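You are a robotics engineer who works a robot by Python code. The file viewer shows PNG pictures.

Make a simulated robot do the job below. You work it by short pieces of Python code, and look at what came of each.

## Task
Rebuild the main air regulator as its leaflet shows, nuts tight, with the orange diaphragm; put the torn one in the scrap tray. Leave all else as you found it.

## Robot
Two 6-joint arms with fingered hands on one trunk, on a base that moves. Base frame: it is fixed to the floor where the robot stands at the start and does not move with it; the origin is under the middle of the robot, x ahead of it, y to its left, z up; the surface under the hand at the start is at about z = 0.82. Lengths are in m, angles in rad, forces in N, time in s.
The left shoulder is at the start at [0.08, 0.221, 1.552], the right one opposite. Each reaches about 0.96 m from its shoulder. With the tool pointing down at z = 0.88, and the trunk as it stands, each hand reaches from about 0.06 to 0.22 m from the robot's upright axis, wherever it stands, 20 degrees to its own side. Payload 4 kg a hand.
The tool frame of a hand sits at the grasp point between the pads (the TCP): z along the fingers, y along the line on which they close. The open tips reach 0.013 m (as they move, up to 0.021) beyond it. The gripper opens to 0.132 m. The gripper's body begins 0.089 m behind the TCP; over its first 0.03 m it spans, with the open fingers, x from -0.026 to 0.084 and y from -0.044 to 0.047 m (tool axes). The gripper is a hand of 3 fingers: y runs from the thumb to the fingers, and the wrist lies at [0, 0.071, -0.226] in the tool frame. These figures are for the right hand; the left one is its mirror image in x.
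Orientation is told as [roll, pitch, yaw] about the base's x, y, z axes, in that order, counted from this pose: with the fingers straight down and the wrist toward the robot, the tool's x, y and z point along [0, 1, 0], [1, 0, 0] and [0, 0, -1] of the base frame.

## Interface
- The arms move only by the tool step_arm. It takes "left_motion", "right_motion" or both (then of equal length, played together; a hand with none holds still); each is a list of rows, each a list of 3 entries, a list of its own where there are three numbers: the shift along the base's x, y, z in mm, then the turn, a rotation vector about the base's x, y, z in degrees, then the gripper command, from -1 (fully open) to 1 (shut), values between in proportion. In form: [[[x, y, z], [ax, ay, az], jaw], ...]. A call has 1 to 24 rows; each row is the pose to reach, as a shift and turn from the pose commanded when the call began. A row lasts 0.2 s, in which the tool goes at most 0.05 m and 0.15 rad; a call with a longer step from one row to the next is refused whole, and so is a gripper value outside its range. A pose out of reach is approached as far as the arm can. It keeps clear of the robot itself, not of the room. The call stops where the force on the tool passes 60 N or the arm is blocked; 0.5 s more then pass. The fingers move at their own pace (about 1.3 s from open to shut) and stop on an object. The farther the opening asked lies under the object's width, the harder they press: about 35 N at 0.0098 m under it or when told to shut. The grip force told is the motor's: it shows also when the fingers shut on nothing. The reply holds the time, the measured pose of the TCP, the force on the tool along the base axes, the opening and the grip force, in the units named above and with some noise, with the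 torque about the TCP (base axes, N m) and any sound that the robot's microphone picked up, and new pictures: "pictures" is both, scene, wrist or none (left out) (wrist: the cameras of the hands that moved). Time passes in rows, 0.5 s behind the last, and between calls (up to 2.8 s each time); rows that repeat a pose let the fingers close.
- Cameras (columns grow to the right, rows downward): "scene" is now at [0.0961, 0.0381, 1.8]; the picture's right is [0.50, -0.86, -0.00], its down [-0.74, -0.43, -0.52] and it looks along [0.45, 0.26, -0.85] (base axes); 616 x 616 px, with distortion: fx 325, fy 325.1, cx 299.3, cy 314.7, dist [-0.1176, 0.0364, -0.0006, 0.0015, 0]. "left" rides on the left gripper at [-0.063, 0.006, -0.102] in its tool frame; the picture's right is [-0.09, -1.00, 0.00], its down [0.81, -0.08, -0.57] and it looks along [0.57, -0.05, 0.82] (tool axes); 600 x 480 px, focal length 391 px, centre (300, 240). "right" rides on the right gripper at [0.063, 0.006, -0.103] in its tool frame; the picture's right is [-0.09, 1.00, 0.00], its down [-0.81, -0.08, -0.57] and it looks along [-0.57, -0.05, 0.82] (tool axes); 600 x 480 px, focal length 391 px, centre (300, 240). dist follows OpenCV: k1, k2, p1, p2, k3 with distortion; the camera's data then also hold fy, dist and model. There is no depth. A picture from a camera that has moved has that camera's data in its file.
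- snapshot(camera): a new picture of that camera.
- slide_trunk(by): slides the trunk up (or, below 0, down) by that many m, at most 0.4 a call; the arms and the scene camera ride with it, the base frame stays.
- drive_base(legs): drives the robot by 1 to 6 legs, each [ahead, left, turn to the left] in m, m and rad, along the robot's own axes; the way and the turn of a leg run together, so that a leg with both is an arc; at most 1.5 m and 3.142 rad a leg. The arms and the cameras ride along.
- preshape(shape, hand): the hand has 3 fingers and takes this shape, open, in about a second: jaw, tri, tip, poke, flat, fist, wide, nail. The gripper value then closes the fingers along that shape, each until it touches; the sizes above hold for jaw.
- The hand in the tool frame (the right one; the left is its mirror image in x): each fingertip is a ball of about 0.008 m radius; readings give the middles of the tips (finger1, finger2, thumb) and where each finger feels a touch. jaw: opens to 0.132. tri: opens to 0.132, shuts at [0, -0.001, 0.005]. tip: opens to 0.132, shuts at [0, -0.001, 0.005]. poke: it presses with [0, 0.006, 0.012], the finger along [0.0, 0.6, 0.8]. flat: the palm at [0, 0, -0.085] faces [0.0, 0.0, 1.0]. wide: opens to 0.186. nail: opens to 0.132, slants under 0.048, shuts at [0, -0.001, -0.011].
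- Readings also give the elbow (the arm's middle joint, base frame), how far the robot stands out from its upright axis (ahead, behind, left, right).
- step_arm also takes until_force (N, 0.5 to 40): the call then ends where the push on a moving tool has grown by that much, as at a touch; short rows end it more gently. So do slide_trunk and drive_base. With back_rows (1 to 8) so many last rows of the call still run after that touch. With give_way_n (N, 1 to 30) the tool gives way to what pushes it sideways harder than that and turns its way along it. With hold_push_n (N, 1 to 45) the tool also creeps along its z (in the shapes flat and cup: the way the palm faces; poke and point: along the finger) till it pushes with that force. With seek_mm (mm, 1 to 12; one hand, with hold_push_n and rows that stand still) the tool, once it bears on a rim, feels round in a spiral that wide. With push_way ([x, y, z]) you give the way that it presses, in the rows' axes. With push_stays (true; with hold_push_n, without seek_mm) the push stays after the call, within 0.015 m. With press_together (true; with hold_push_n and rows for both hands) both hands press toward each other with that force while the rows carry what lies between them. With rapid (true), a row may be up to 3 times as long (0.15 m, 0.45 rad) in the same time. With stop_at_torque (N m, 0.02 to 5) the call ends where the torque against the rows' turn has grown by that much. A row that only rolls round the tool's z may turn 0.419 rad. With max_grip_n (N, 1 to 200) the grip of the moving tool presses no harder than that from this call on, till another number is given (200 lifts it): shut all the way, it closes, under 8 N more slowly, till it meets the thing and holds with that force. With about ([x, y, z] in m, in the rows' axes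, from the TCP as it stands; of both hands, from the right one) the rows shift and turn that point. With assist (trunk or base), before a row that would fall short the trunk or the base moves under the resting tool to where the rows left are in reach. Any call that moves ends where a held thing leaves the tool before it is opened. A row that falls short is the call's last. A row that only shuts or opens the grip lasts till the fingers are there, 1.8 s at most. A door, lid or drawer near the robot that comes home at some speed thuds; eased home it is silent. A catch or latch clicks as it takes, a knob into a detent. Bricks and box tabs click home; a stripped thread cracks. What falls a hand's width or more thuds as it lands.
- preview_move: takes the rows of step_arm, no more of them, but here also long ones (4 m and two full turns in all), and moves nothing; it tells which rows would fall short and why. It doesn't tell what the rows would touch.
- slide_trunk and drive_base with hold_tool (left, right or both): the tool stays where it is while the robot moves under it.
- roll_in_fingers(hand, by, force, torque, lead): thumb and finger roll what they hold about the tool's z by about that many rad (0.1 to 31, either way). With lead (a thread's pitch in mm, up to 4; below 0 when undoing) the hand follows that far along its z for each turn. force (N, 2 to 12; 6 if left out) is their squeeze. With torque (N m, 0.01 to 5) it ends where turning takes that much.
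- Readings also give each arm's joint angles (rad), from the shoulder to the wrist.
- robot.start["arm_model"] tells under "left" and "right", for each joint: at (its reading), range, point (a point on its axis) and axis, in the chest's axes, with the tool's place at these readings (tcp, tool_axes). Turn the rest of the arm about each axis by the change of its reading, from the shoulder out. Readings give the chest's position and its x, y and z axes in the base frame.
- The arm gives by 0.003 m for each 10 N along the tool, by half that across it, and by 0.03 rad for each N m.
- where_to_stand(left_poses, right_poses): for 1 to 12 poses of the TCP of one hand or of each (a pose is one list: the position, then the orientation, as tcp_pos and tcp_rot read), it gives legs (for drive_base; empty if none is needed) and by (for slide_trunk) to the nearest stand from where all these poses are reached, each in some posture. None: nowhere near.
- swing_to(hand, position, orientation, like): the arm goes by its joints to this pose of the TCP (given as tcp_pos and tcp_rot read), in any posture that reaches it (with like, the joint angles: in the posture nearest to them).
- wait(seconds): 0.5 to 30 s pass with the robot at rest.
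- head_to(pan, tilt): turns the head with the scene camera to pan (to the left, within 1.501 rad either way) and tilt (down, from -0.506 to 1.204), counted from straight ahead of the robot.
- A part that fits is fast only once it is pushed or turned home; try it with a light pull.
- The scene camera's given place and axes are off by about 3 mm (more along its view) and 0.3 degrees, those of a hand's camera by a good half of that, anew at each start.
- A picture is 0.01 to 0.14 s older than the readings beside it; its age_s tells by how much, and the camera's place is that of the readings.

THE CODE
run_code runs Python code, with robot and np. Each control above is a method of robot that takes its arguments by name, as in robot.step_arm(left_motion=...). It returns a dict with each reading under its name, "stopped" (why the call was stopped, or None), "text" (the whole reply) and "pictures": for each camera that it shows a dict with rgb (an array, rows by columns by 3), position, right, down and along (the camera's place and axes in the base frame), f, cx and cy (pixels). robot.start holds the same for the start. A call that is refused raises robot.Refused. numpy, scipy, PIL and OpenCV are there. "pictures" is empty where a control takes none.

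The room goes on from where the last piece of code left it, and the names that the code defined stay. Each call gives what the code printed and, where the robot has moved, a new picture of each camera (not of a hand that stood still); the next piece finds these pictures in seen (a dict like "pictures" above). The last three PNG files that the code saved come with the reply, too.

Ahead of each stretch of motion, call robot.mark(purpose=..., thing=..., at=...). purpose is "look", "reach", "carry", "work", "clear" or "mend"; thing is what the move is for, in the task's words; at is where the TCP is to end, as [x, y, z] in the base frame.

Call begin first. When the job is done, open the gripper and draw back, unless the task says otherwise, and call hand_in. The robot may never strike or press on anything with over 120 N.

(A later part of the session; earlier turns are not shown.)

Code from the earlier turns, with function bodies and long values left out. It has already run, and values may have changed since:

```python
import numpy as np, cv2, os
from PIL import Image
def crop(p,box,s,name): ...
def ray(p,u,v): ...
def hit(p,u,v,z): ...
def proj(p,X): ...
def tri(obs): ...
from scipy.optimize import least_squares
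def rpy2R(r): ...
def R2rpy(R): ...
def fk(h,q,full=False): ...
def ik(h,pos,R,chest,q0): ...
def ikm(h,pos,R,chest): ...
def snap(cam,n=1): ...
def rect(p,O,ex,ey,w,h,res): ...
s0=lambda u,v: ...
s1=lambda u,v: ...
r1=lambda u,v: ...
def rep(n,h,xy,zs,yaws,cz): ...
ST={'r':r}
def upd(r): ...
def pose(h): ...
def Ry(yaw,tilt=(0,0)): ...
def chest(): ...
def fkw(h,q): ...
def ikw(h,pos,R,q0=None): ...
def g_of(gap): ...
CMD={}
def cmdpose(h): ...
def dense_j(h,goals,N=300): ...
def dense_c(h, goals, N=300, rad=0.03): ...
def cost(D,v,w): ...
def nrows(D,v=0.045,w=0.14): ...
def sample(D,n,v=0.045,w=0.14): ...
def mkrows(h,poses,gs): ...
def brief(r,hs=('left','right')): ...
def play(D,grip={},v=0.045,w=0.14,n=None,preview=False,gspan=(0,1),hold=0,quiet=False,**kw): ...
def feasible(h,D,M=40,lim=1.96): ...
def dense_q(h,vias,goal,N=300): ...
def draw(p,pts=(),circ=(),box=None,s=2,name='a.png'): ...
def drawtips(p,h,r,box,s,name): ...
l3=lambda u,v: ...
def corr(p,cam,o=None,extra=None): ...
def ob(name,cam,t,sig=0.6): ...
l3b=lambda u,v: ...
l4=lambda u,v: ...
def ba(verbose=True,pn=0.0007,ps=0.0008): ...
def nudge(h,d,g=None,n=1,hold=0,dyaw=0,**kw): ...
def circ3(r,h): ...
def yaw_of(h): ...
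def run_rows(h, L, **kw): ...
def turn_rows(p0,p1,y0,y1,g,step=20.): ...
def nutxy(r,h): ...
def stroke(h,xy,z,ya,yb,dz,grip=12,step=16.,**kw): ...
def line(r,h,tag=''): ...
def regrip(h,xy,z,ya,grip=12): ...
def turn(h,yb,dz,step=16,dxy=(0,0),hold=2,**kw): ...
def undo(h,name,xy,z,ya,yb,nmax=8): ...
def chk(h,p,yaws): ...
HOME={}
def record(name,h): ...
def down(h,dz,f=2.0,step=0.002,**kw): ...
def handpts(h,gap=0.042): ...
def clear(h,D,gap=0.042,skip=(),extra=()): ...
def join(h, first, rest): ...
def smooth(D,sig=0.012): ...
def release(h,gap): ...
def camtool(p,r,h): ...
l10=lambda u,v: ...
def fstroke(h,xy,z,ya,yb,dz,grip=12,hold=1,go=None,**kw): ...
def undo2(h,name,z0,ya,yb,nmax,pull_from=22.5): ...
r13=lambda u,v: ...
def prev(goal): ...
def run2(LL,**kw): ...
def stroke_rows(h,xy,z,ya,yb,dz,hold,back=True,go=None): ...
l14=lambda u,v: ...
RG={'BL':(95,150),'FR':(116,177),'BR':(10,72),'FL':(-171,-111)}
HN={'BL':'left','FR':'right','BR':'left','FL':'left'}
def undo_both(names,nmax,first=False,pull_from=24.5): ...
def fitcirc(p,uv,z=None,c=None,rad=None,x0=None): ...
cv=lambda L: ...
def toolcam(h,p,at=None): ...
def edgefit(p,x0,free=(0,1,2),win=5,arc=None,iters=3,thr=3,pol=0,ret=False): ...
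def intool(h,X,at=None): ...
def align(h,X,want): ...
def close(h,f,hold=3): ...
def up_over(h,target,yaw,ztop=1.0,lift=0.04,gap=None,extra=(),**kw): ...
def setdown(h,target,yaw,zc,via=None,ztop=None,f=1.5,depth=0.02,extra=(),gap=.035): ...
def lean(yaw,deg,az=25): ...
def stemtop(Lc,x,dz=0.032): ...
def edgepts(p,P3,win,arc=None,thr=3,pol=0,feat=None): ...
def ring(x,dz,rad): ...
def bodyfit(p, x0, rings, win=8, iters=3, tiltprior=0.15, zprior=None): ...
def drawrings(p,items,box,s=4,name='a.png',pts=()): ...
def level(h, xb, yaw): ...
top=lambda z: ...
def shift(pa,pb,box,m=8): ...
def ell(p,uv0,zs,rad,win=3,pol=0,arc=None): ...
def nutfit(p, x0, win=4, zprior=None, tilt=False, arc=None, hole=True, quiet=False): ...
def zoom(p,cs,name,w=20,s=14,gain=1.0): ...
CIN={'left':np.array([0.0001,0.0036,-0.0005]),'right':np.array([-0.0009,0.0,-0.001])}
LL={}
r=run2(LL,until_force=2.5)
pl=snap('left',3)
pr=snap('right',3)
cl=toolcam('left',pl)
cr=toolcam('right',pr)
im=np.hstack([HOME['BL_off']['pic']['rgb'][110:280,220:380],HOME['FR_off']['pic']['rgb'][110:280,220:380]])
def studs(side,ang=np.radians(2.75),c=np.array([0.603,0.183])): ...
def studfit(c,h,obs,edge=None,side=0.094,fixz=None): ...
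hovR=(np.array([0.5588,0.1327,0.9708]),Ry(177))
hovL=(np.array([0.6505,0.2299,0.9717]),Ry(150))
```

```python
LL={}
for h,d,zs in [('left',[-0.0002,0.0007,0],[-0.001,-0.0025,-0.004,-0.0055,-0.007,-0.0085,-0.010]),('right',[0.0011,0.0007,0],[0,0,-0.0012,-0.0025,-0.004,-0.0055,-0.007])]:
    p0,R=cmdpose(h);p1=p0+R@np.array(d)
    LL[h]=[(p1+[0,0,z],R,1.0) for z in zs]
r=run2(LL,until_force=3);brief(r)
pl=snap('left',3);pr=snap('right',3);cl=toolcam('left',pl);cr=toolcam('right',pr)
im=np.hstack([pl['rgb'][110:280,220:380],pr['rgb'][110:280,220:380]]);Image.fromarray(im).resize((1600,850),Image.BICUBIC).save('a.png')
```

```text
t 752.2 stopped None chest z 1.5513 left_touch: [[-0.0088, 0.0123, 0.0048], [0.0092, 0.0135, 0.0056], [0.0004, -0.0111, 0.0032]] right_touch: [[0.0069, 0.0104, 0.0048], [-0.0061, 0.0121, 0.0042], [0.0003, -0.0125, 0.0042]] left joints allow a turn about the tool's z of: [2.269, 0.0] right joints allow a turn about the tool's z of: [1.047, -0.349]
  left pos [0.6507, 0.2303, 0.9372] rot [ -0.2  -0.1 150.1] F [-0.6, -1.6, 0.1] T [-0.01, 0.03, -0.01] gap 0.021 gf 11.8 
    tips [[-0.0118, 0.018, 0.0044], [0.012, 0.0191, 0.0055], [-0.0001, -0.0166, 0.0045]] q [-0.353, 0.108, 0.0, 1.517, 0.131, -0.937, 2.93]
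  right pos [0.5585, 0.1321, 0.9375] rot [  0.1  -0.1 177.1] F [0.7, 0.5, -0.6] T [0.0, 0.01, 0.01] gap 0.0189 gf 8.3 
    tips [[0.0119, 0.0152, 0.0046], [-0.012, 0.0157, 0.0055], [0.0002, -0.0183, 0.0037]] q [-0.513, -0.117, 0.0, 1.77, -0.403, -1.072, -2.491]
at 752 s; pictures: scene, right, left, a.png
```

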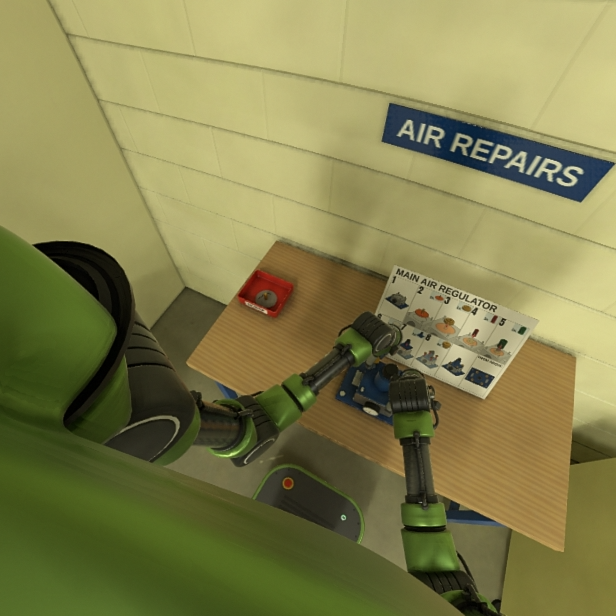

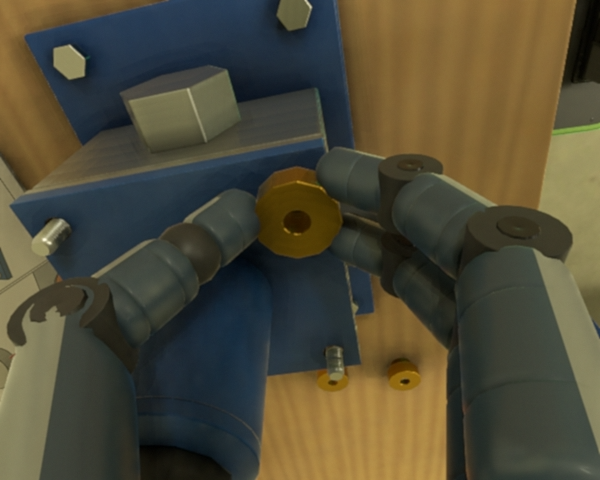

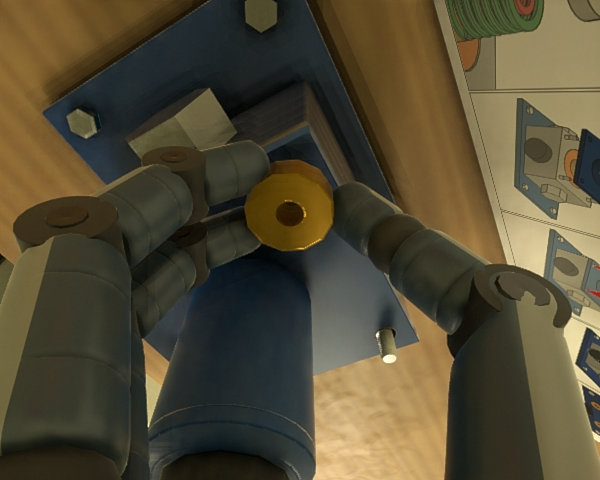

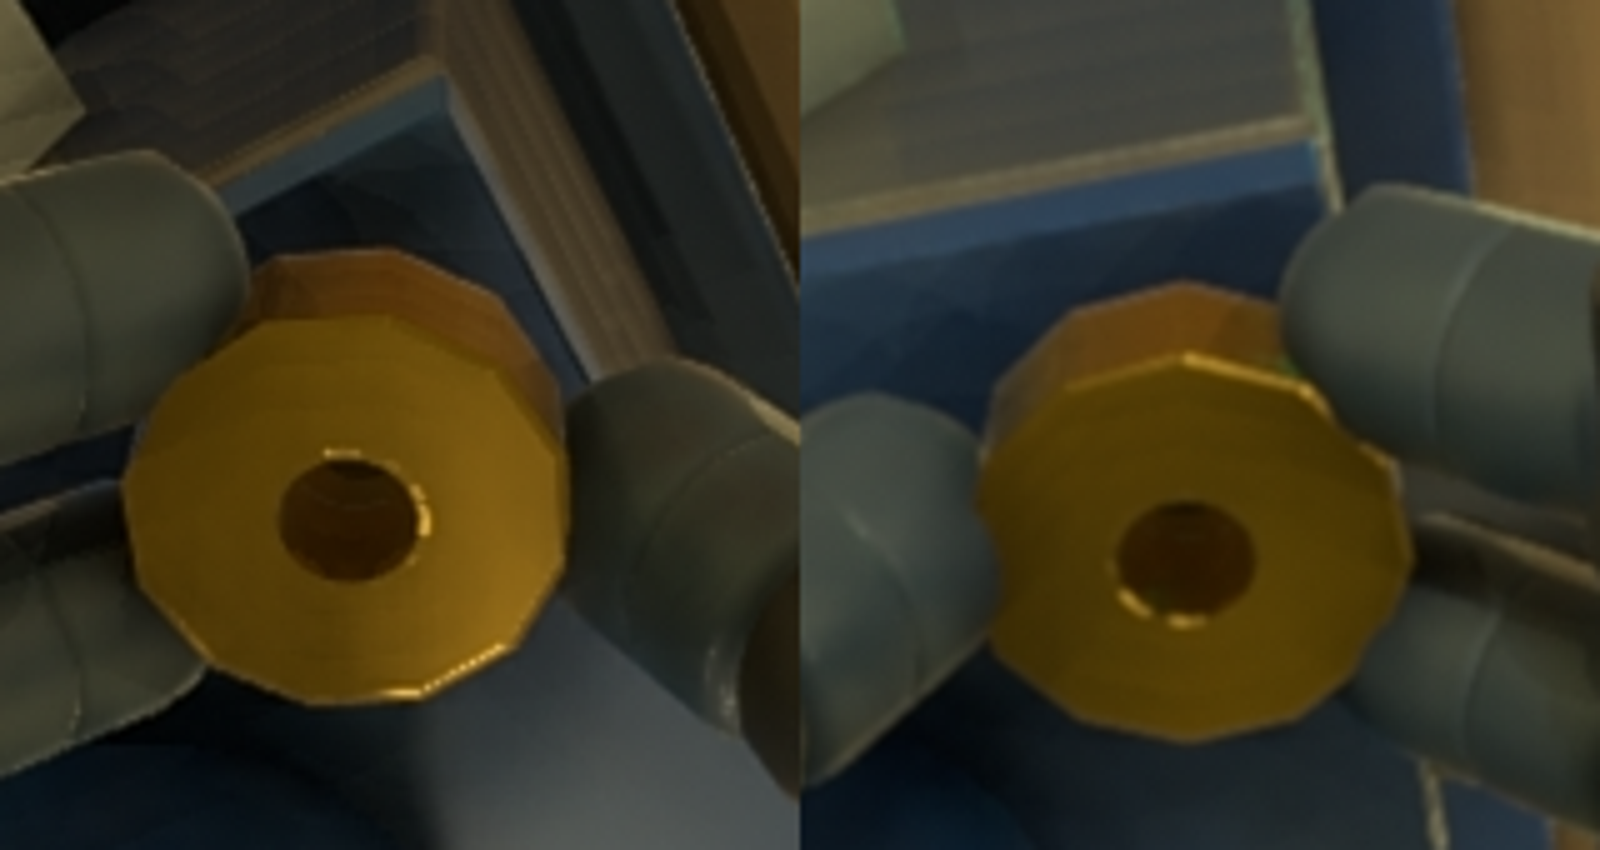

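```python
robot.mark(purpose='work',thing='nuts',at=[0.6487,0.2311,0.930])
P={h:cmdpose(h) for h in ['left','right']};print(P['left'][0],P['right'][0])
LL={h:[(P[h][0]+[0,0,-0.0007*(i+1)],P[h][1],1.0) for i in range(3)] for h in P}
for h in P: LL[h]+=[LL[h][-1]]*3
r=run2(LL)
for h in P: line(r,h,'down')
pl=snap('left',3);pr=snap('right',3);cl=toolcam('left',pl);cr=toolcam('right',pr)
for c,h in [(cl,'left'),(cr,'right')]:
    x=nutfit(c,cmdpose(h)[0]+cmdpose(h)[1]@CIN[h],win=3,tilt=True);print(h,intool(h,x))
im=np.hstack([pl['rgb'][150:270,230:350],pr['rgb'][150:270,240:360]]);Image.fromarray(np.clip(im*1.5,0,255).astype(np.uint8)).resize((1600,800),Image.BICUBIC).save('a.png')
```

```text
[0.6516 0.2312 0.9368] [0.5588 0.1333 0.937 ]
down t754.2  pos [0.6492, 0.2315, 0.9342] err [-2.4  0.3 -0.5] rot [ -0.2  -0.1 150.1] Fm [0.21, -1.93, -0.47] T [-0.02, 0.0, 0.01] gf 11.7 nut [0.6462 0.2323] c [0.8 3. ] rad 19.6
down t754.2  pos [0.5592, 0.1325, 0.9359] err [ 0.4 -0.8  1. ] rot [  0.1  -0.1 177.1] Fm [0.32, -0.61, -0.43] T [-0.05, 0.04, -0.02] gf 9.1 nut [0.5585 0.1329] c [-0.3  0.7] rad 19.0
nut [0.6481 0.2324 0.9349] tilt [0.7 1.3] phase 23.2 hole 4.33 n 107 120 med 0.05
left [ 0.0008  0.0036 -0.0002]
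nut [0.5589 0.1343 0.9362] tilt [-0.5 -0.9] phase 21.7 hole 4.14 n 98 120 med 0.05
right [-0.0009  0.     -0.0013]
at 754 s; pictures: scene, a.png
```

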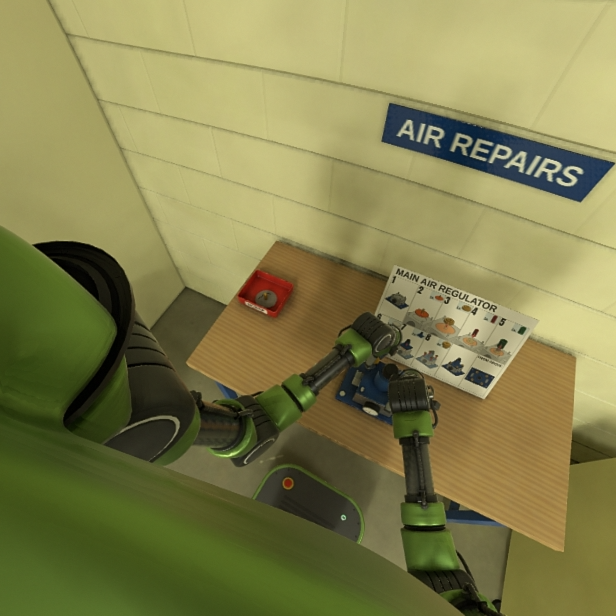

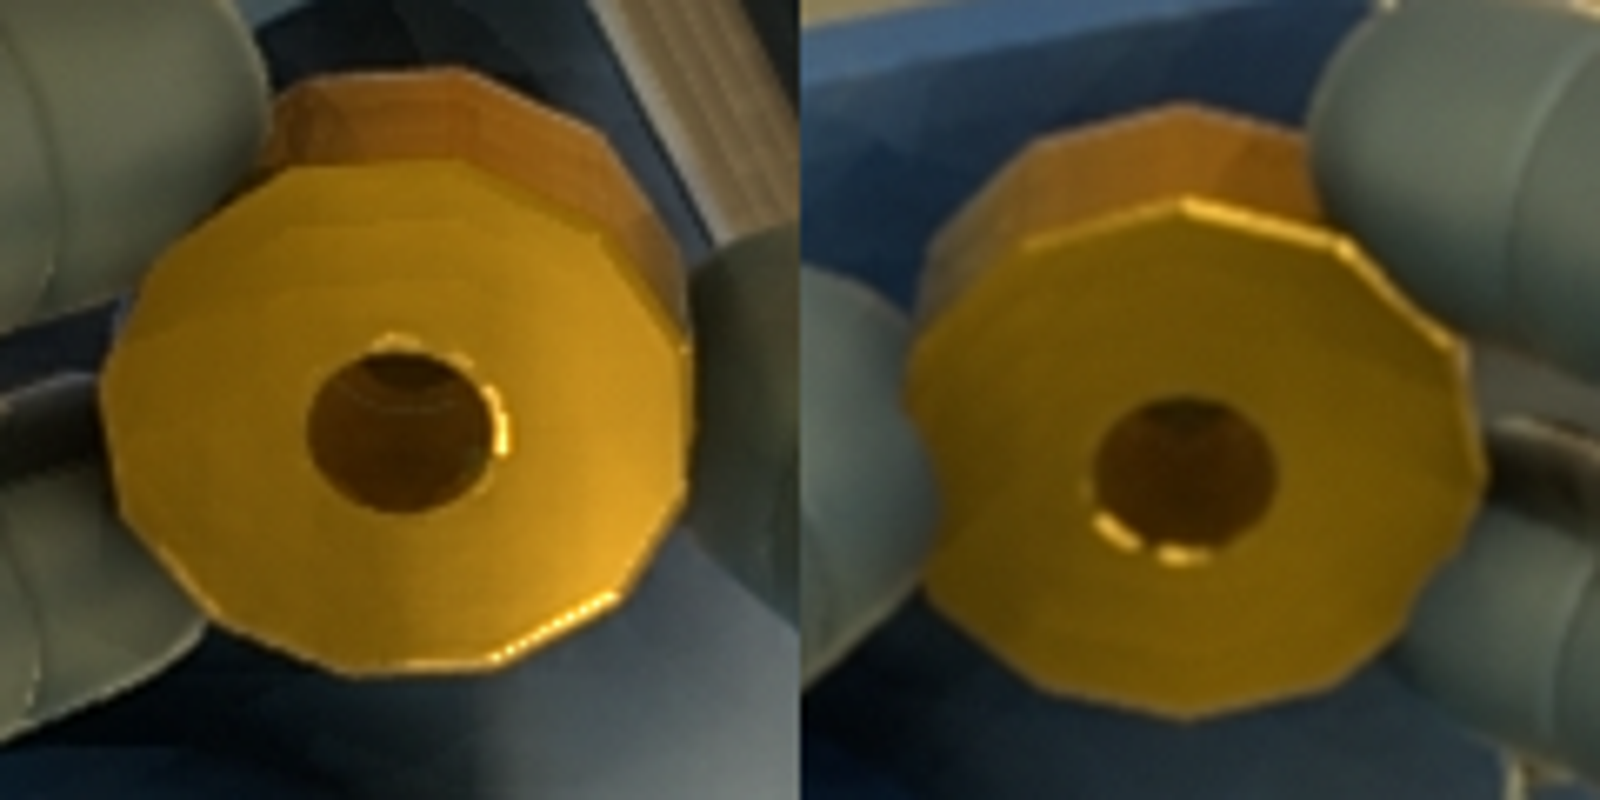

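```python
P={h:cmdpose(h) for h in ['left','right']}
dd={'left':np.array([0,-0.0007,0]),'right':np.array([0.0001,-0.0002,0])}
LL={h:[(P[h][0]+dd[h]+[0,0,-0.0008*(i+1)],P[h][1],1.0) for i in range(2)] for h in P}
for h in P: LL[h]+=[LL[h][-1]]*3
r=run2(LL)
for h in P: line(r,h,'down')
pl=snap('left',3);pr=snap('right',3);cl=toolcam('left',pl);cr=toolcam('right',pr)
for c,h in [(cl,'left'),(cr,'right')]:
    x=nutfit(c,cmdpose(h)[0]+cmdpose(h)[1]@CIN[h],win=3,tilt=True);print(h,intool(h,x))
im=np.hstack([pl['rgb'][150:270,230:350],pr['rgb'][150:270,240:360]]);Image.fromarray(np.clip(im*1.5,0,255).astype(np.uint8)).resize((1600,800),Image.BICUBIC).save('a.png')
```

```text
down t755.3  pos [0.6498, 0.2309, 0.934] err [-1.8  0.4  0.9] rot [ -0.2  -0.2 150.1] Fm [-1.62, -1.63, 1.18] T [-0.02, 0.02, 0.01] gf 11.9 nut [0.6468 0.2317] c [0.8 3. ] rad 19.6
down t755.3  pos [0.5576, 0.1332, 0.9358] err [-1.3  0.1  2.5] rot [  0.1  -0.1 177.2] Fm [1.61, -1.24, 1.41] T [-0.05, 0.03, 0.06] gf 12.4 nut [0.5572 0.134 ] c [-0.8  0.4] rad 19.6
nut [0.6485 0.2313 0.9337] tilt [ 1.4 -0.6] phase 23.0 hole 4.33 n 112 120 med 0.06
left [ 0.0009  0.0031 -0.0006]
nut [0.5591 0.1343 0.9352] tilt [-0.4 -1.3] phase 22.1 hole 4.18 n 100 120 med 0.04
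right [-0.0012 -0.0001 -0.0019]
at 755 s; pictures: scene, a.png
```

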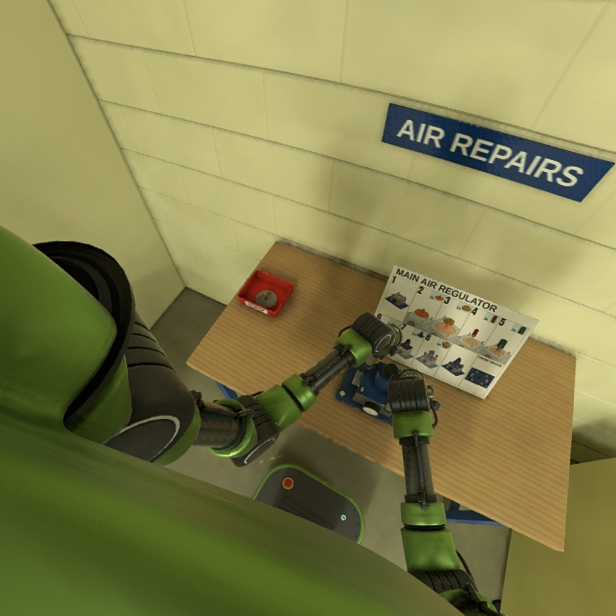

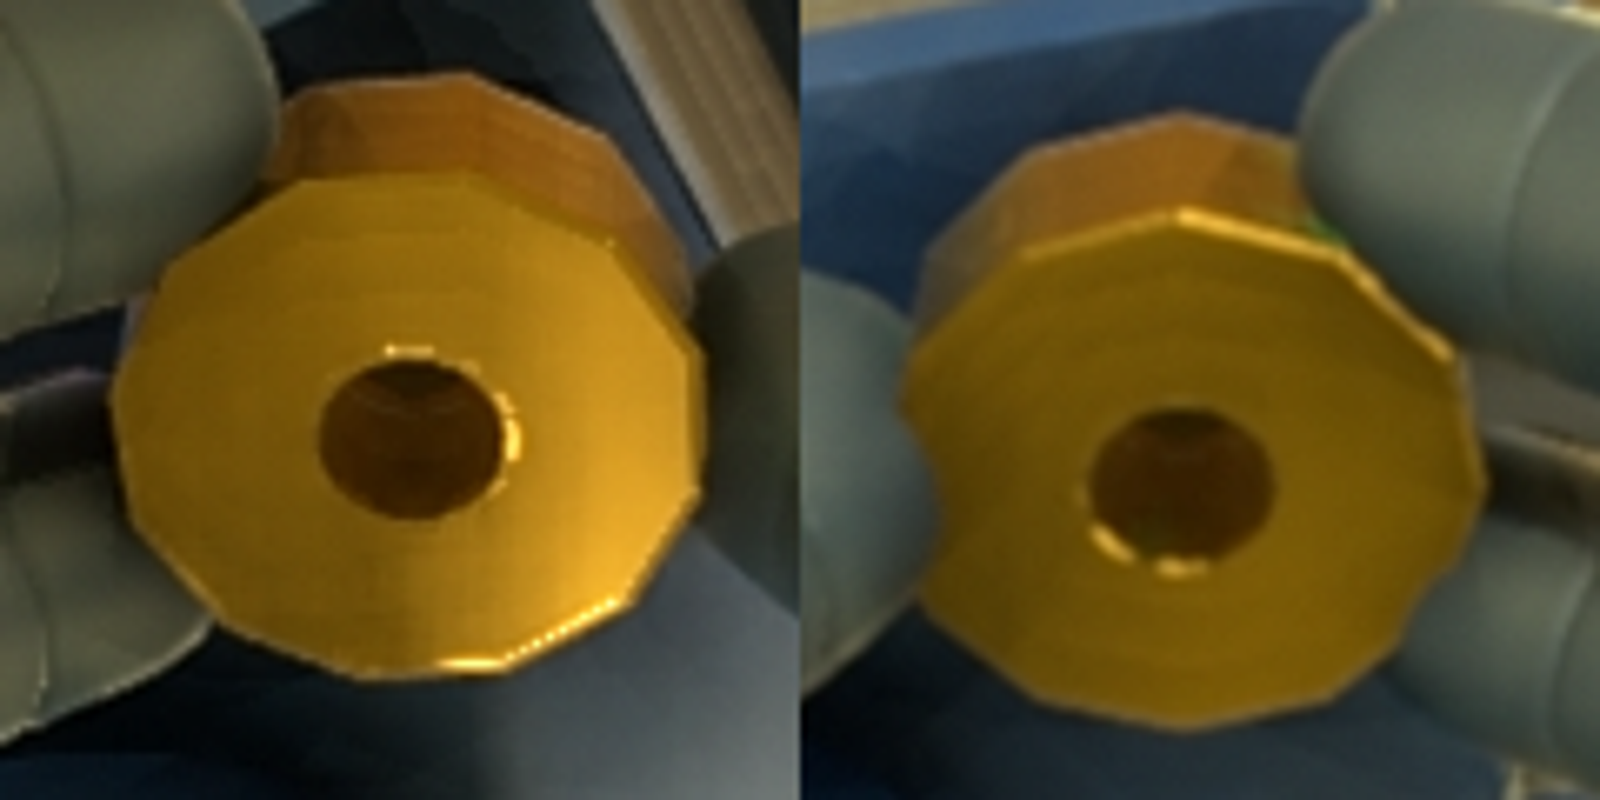

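```python
AXS={'BL':np.array([0.6482,0.2310]),'FR':np.array([0.5594,0.1341])}
CIN={'left':np.array([0.0007,0.0033,0]),'right':np.array([-0.001,0.0,0])}
def about_rows(h,ax,ya,yb,z0,z1,n=5):
    return [(np.r_[ax,z0+(z1-z0)*(i+1)/n]-Ry(ya+(yb-ya)*(i+1)/n)@CIN[h],Ry(ya+(yb-ya)*(i+1)/n),1.0) for i in range(n)]
LL={}
for k in ['BL','FR']:
    h=HN[k];z=cmdpose(h)[0][2];L=about_rows(h,AXS[k],RG[k][1],RG[k][0],z,z-0.0003);LL[h]=L+[L[-1]]*3
r=run2(LL,stop_at_torque=0.25)
for h in LL: line(r,h,'turn')
DONE={'BL':55.,'FR':61.}
pl=snap('left',3);pr=snap('right',3);cl=toolcam('left',pl);cr=toolcam('right',pr)
for c,h in [(cl,'left'),(cr,'right')]:
    x=nutfit(c,cmdpose(h)[0]+cmdpose(h)[1]@CIN[h],win=3,tilt=True);print(h,intool(h,x))
def holes(name='a.png'):
    im=np.hstack([pl['rgb'][150:270,230:350],pr['rgb'][150:270,240:360]]);Image.fromarray(np.clip(im*1.5,0,255).astype(np.uint8)).resize((1600,800),Image.BICUBIC).save(name)
holes()
```

```text
turn t757.0  pos [0.6486, 0.2301, 0.9326] err [-0.6  2.3 -0.2] rot [-0.2  0.2 95.1] Fm [-2.82, 1.37, 2.32] T [0.0, 0.02, 0.01] gf 12.1 nut [0.6479 0.2331] c [0.5 3.1] rad 19.7
turn t757.0  pos [0.558, 0.1343, 0.9346] err [-0.5  0.6  1.6] rot [ -0.1  -0.1 116. ] Fm [-1.38, -2.66, 2.4] T [0.0, 0.04, 0.03] gf 12.2 nut [0.5593 0.1351] c [-1.5  0.2] rad 19.4
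nut [0.6482 0.2311 0.934 ] tilt [ 0.1 -0. ] phase 0.7 hole 4.3 n 119 120 med 0.04
left [ 0.0007  0.0034 -0.0012]
nut [0.5593 0.1338 0.9358] tilt [-0.5 -0.4] phase 21.5 hole 4.13 n 102 120 med 0.05
right [-0.0007 -0.0002 -0.0028]
at 757 s; pictures: scene, right, left, a.png
```

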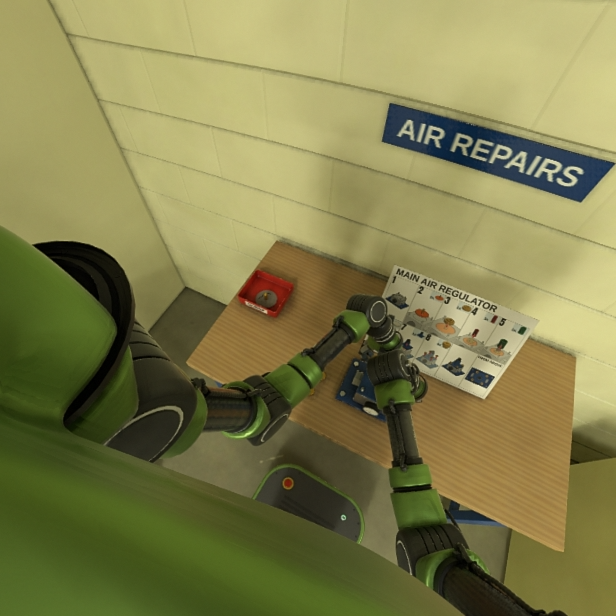

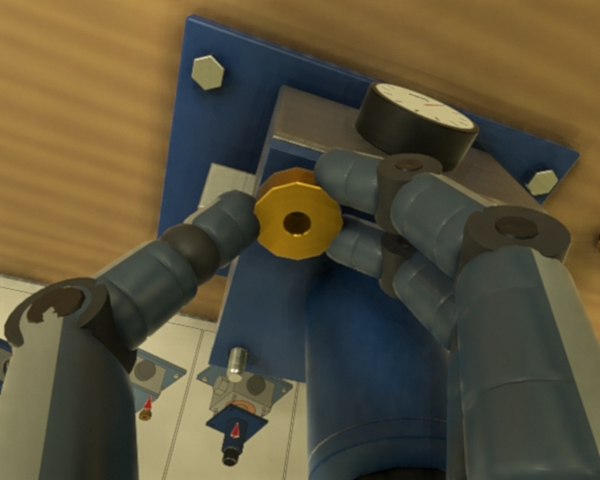

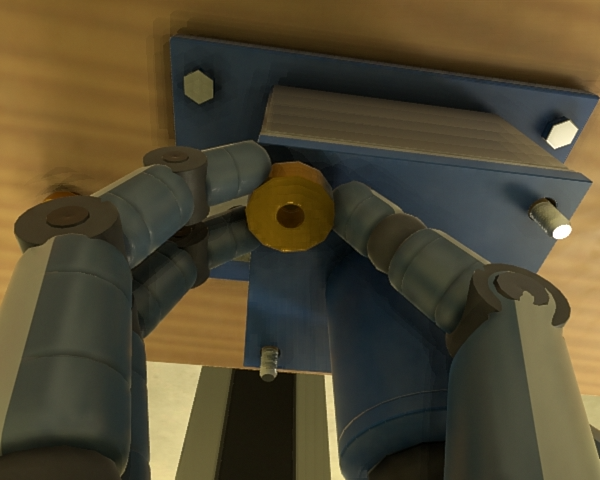

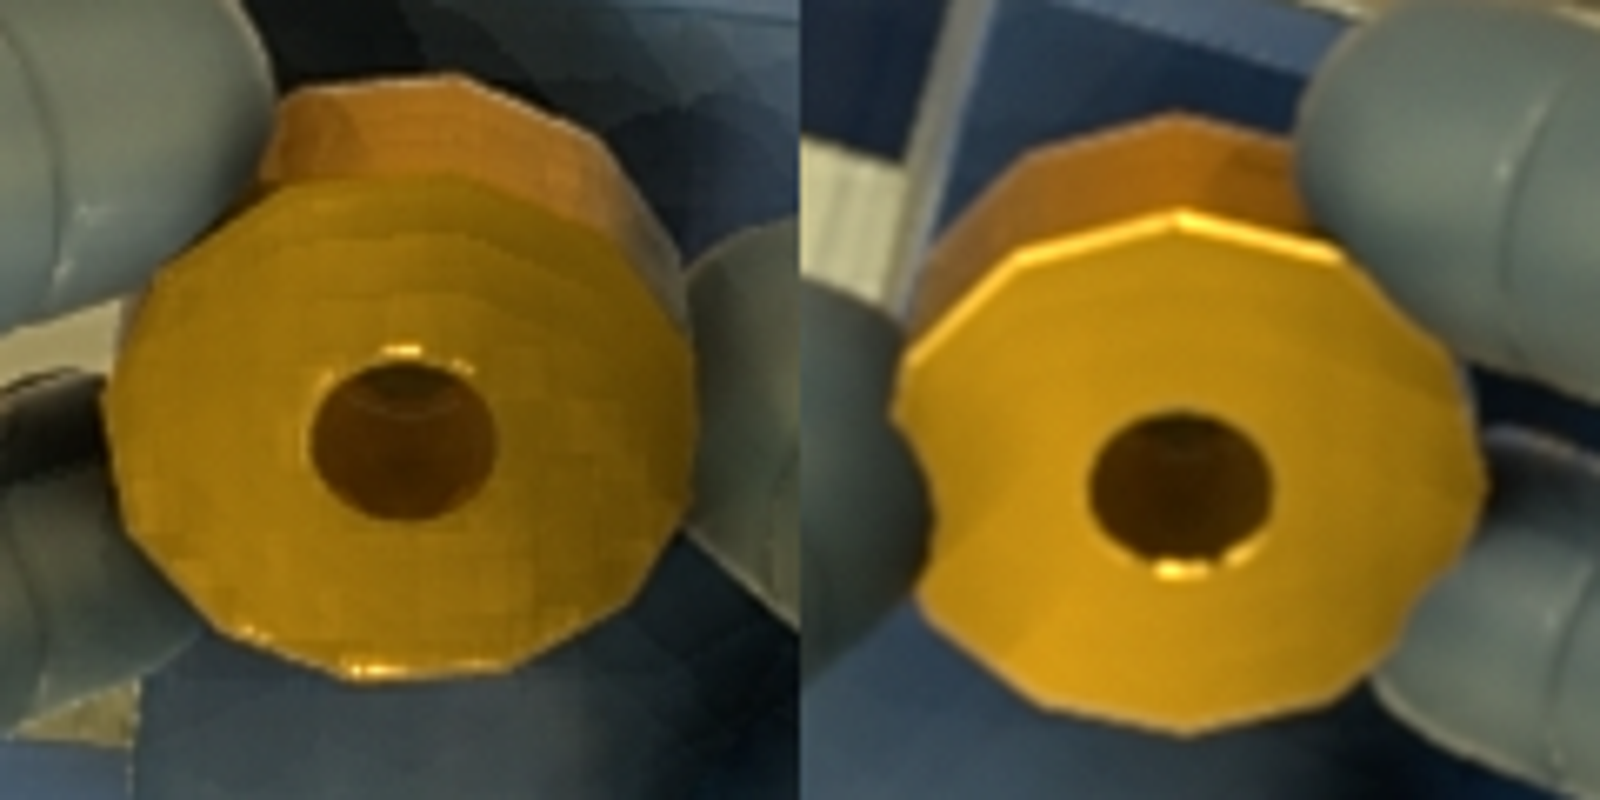

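```python
PITCH=0.00125
ZT={'BL':0.9342,'FR':0.9353}   # height of the nut tops in commanded coordinates
ZS={k:ZT[k]+DONE[k]/360*PITCH for k in ZT}
def one(k,start,push=0.0004,hold=1,span=None,done=None):
    h=HN[k];lo,hi=RG[k];lo=hi-span if span else lo
    z=ZS[k]-(DONE[k] if done is None else done)/360*PITCH
    keep=CMD.get(h);CMD[h]=start
    L=stroke_rows(h,AXS[k],z,hi,lo,-(hi-lo)/360*PITCH-push,hold)
    if keep is None: CMD.pop(h)
    else: CMD[h]=keep
    return L,hi-lo
def strokes(keys,n,grip=12,push=0.0004,**kw):
    while n>0:
        m=min(2,n);LL={};add={}
        for k in keys:
            h=HN[k];L=[];st=cmdpose(h);add[k]=0
            for j in range(m):
                l,a=one(k,st,push,hold=1,done=DONE[k]+add[k]);L+=l;st=l[-1][:2];add[k]+=a
            LL[h]=L
        r=run2(LL,max_grip_n=grip,**kw)
        for k in keys: DONE[k]+=add[k];line(r,HN[k],f'{k} {DONE[k]:.0f}');print('      F',r[HN[k]+'_contact_force'])
        n-=m
        if r['stopped']: print('STOPPED',r['stopped']);break
    return r
r=strokes(['BL','FR'],6)
pl=snap('left',3);pr=snap('right',3);cl=toolcam('left',pl);cr=toolcam('right',pr)
for c,h in [(cl,'left'),(cr,'right')]:
    x=nutfit(c,cmdpose(h)[0],win=5,tilt=True);print(h,intool(h,x))
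holes()
P={h:cmdpose(h) for h in ['left','right']}
r=run2({h:[(P[h][0]+[0,0,0.0026],P[h][1],1.0)]*4 for h in P})
for h in P: line(r,h,'pull')
```

```text
BL 165 t766.2  pos [0.6453, 0.2304, 0.9345] err [-2.9 -0.6  1.1] rot [ 0.2 -0.1 95.2] Fm None T [0.03, -0.02, 0.02] gf 10.3 nut [0.6463 0.2318] c [-1.2  1.3] rad 19.0
      F [-0.6, -1.3, 0.3]
FR 183 t766.2  pos [0.559, 0.1341, 0.9356] err [-0.4  0.   1.1] rot [  0.    0.2 115.5] Fm None T [0.0, -0.02, 0.06] gf 12.2 nut [0.5596 0.1344] c [-0.7  0. ] rad 20.0
      F [3.5, -2.6, 0.1]
BL 275 t775.9  pos [0.6455, 0.2308, 0.934] err [-2.7 -0.2  1. ] rot [ 0.2  0.2 95. ] Fm None T [0.01, 0.01, 0.07] gf 11.6 nut [0.6465 0.2322] c [-1.2  1.3] rad 19.0
      F [-1.0, 0.1, -0.1]
FR 305 t775.9  pos [0.5587, 0.1323, 0.9351] err [-0.7 -1.8  1. ] rot [ -0.3   0.5 115.9] Fm None T [-0.02, 0.01, 0.01] gf 11.8 nut [0.5588 0.1336] c [-0.6  1.2] rad 19.2
      F [-0.1, -4.4, 1.0]
BL 385 t785.7  pos [0.6457, 0.232, 0.9319] err [-2.5  1.  -0.8] rot [ 0.2  0.1 95.2] Fm None T [0.02, 0.01, 0.03] gf 12.1 nut [0.6468 0.2327] c [-1.2  0.6] rad 19.5
      F [-2.1, -0.7, 0.8]
FR 427 t785.7  pos [0.5589, 0.1327, 0.9352] err [-0.5 -1.4  1.6] rot [  0.1   0.  115.8] Fm None T [-0.07, 0.03, 0.03] gf 11.5 nut [0.5595 0.1333] c [-0.8  0.3] rad 19.9
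      F [1.8, -1.3, 0.3]
nut [0.6493 0.2317 0.9334] tilt [-0.5  0. ] phase 23.3 hole 4.31 n 113 120 med 0.03
left [-0.0011  0.0006 -0.0008]
nut [0.5592 0.1339 0.9354] tilt [-0.4 -0.3] phase 13.1 hole 4.13 n 100 120 med 0.04
right [ 0.0003 -0.0001 -0.0017]
pull t786.6  pos [0.6459, 0.232, 0.9324] err [-2.3  1.  -2.9] rot [ 0.2  0.1 95. ] Fm [-3.5, -1.92, -2.74] T [-0.01, 0.02, 0.06] gf 12.1 nut [0.6471 0.2322] c [-1.2  0.1] rad 19.9
pull t786.6  pos [0.5591, 0.1337, 0.9365] err [-0.3 -0.4  0.3] rot [  0.2   0.  115.9] Fm [2.2, -1.02, -3.41] T [-0.04, -0.01, -0.03] gf 12.2 nut [0.5596 0.1343] c [-0.8  0.3] rad 19.9
at 787 s; pictures: scene, a.png
```

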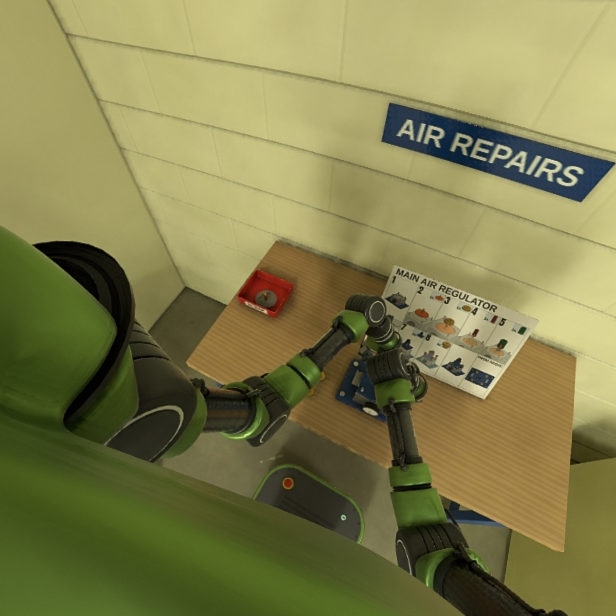

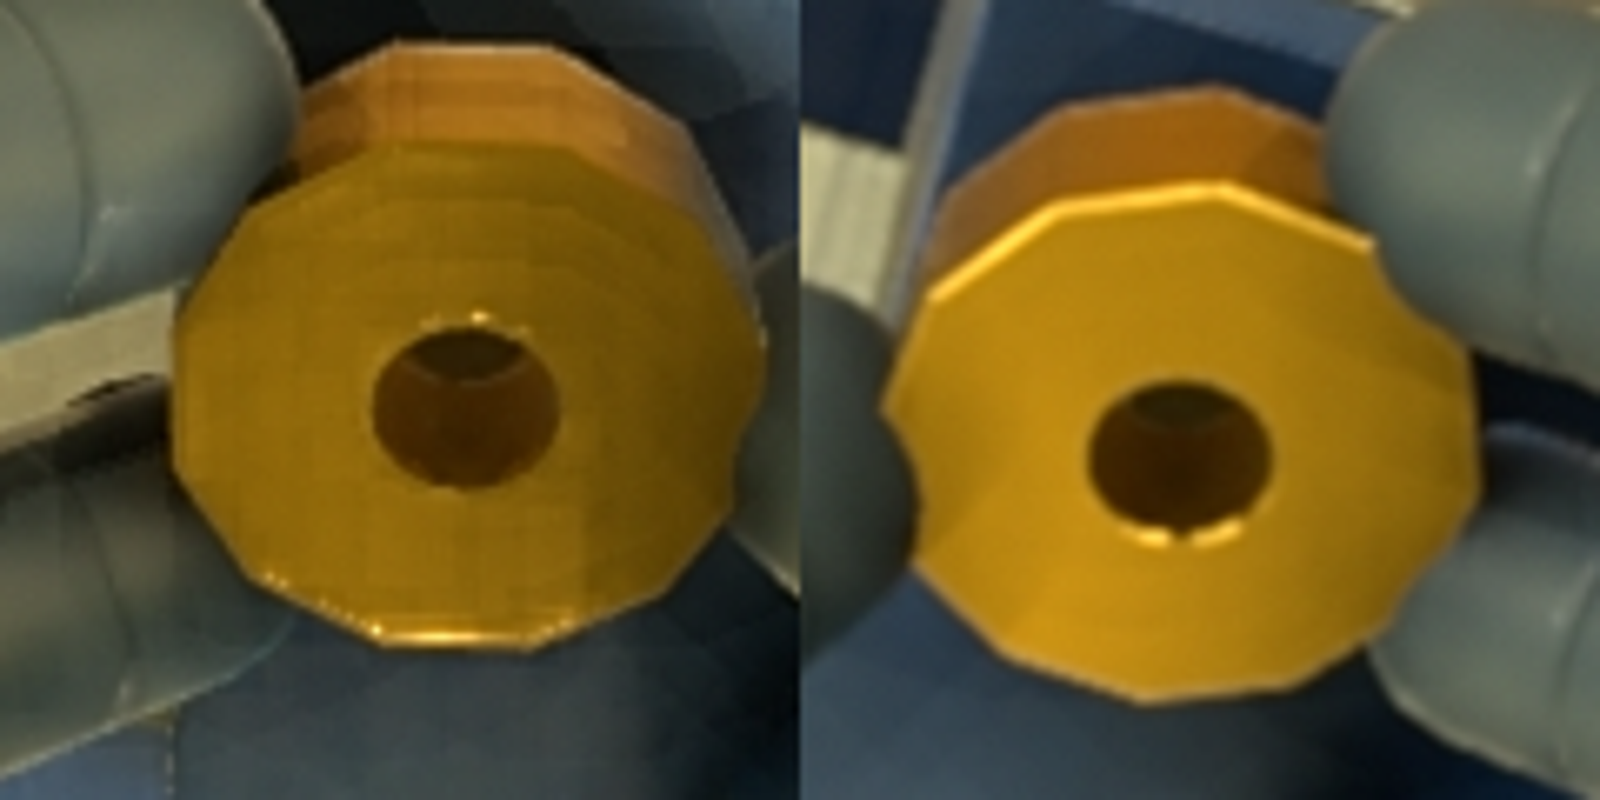

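```python
AXS['BL']=np.array([0.6487,0.2313])
def look(hs=('left','right'),name='a.png'):
    global pl,pr,cl,cr
    pl=snap('left',3);pr=snap('right',3);cl=toolcam('left',pl);cr=toolcam('right',pr);out={}
    for c,h in [(cl,'left'),(cr,'right')]:
        if h in hs: x=nutfit(c,cmdpose(h)[0],win=5);print('  ',h,intool(h,x));out[h]=x
    holes(name);return out
r=strokes(['BL','FR'],4,push=0.0,stop_at_torque=0.13)
o=look()
```

```text
BL 495 t795.5  pos [0.6467, 0.2319, 0.933] err [-2.   0.6  0.3] rot [ 0.2  0.2 94.9] Fm None T [0.05, 0.0, 0.03] gf 12.3 nut [0.6465 0.2334] c [0.1 1.5] rad 18.8
      F [-0.9, -1.8, -0.4]
FR 549 t795.5  pos [0.5594, 0.1334, 0.9349] err [ 0.  -0.7  1.3] rot [ -0.2   0.1 115.9] Fm None T [0.0, 0.02, 0.01] gf 12.3 nut [0.558  0.1337] c [1.2 0.9] rad 19.0
      F [-1.4, -1.8, -0.2]
BL 605 t804.4  pos [0.6471, 0.23, 0.932] err [-1.6 -1.3 -0.3] rot [ 0.1  0.1 95.1] Fm None T [0.03, 0.0, 0.06] gf 12.1 nut [0.6475 0.2318] c [-0.5  1.7] rad 19.1
      F [0.7, -1.7, 0.2]
FR 671 t804.4  pos [0.5599, 0.1334, 0.9351] err [ 0.5 -0.7  1.9] rot [ -0.1   0.5 115.6] Fm None T [-0.03, -0.04, 0.05] gf 11.7 nut [0.5593 0.1343] c [0.1 1.1] rad 19.2
      F [3.1, -2.9, -0.5]
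nut [0.6481 0.2332 0.9331] tilt [ 0. -0.] phase 22.6 hole 4.31 n 107 120 med 0.04
   left [ 0.0004  0.0019 -0.0008]
nut [0.558  0.134  0.9346] tilt [-0. -0.] phase 0.3 hole 4.13 n 94 120 med 0.05
   right [ 0.0013  0.0005 -0.0014]
at 804 s; pictures: scene, a.png
```

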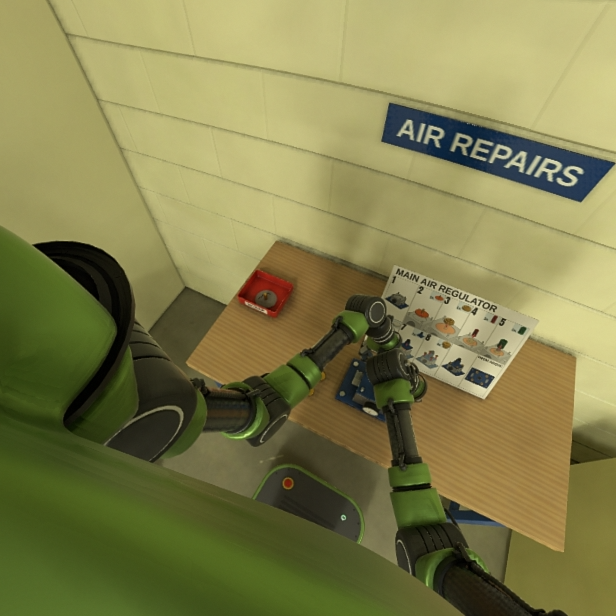

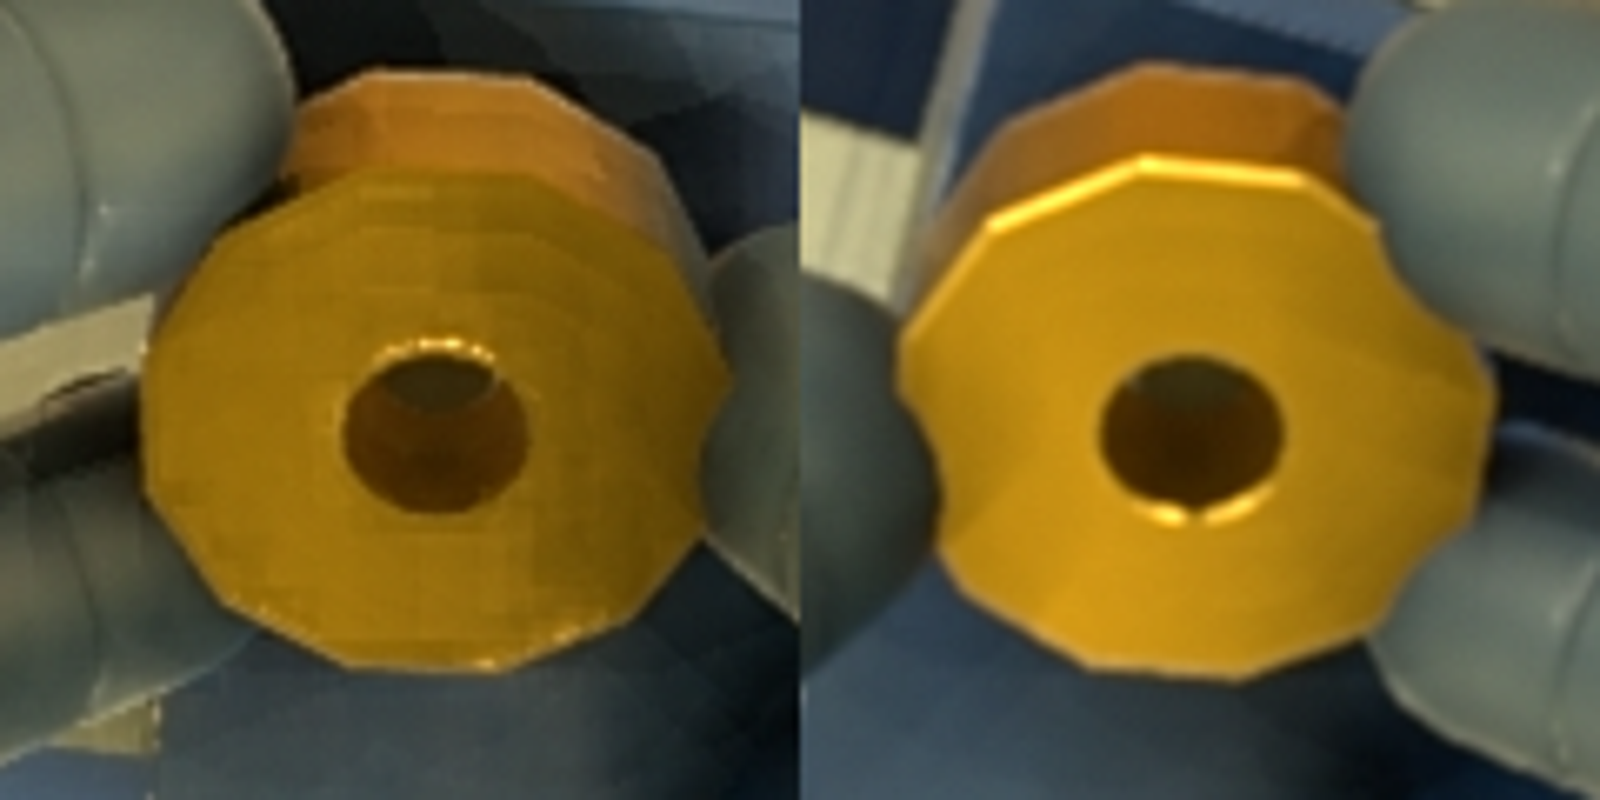

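```python
AXS['BL']=np.array([0.6484,0.2314]);AXS['FR']=np.array([0.5593,0.1338])
def go_on(keys,n,**kw):
    for i in range(n//2):
        r=strokes(keys,2,push=0.0,stop_at_torque=0.13,**kw)
        if r['stopped'] or any(r[HN[k]+'_torque'][2]>0.11 for k in keys): break
    return r
r=go_on(['BL','FR'],6)
o=look()
```

```text
BL 715 t813.0  pos [0.6469, 0.2315, 0.9308] err [-1.5  0.1 -1.1] rot [ 0.2 -0.1 94.9] Fm None T [0.02, -0.01, 0.03] gf 11.6 nut [0.6477 0.2324] c [-0.9  0.8] rad 19.6
      F [-1.1, -1.5, 0.0]
FR 793 t813.0  pos [0.5598, 0.133, 0.9322] err [ 0.5 -0.8 -0.6] rot [  0.    0.1 115.7] Fm None T [-0.01, 0.0, 0.02] gf 12.1 nut [0.5593 0.1338] c [0.1 1. ] rad 19.3
      F [1.5, -2.0, -0.2]
BL 825 t822.7  pos [0.647, 0.2326, 0.931] err [-1.4  1.2 -0.5] rot [ 0.1  0.1 94.9] Fm None T [0.06, 0.04, 0.01] gf 12.4 nut [0.6491 0.2323] c [-2.1 -0.5] rad 19.6
      F [-3.7, 0.3, 0.0]
FR 915 t822.7  pos [0.5584, 0.1334, 0.9337] err [-0.9 -0.4  1.4] rot [  0.    0.2 116.1] Fm None T [0.04, 0.03, 0.05] gf 8.7 nut [0.5591 0.1332] c [-0.6 -0.4] rad 19.6
      F [0.5, -0.9, -0.8]
BL 935 t831.2  pos [0.6479, 0.2327, 0.9304] err [-0.5  1.3 -0.7] rot [-0.2 -0.1 95.2] Fm None T [0.08, 0.0, 0.02] gf 11.3 nut [0.6464 0.233 ] c [1.5 0.4] rad 19.6
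      F [1.0, 0.2, 0.1]
FR 1037 t831.2  pos [0.5576, 0.1321, 0.9337] err [-1.7 -1.7  1.8] rot [ -0.3   0.  115.7] Fm None T [0.05, 0.0, 0.02] gf 12.2 nut [0.5558 0.1324] c [1.5 1. ] rad 19.6
      F [0.3, -2.3, 0.5]
nut [0.648  0.2321 0.9319] tilt [ 0. -0.] phase 25.7 hole 4.32 n 110 120 med 0.03
   left [ 0.0003  0.0007 -0.0007]
nut [0.5588 0.1346 0.9328] tilt [-0. -0.] phase 5.5 hole 4.12 n 90 120 med 0.04
   right [ 0.0001  0.0009 -0.0009]
at 831 s; pictures: scene, a.png
```

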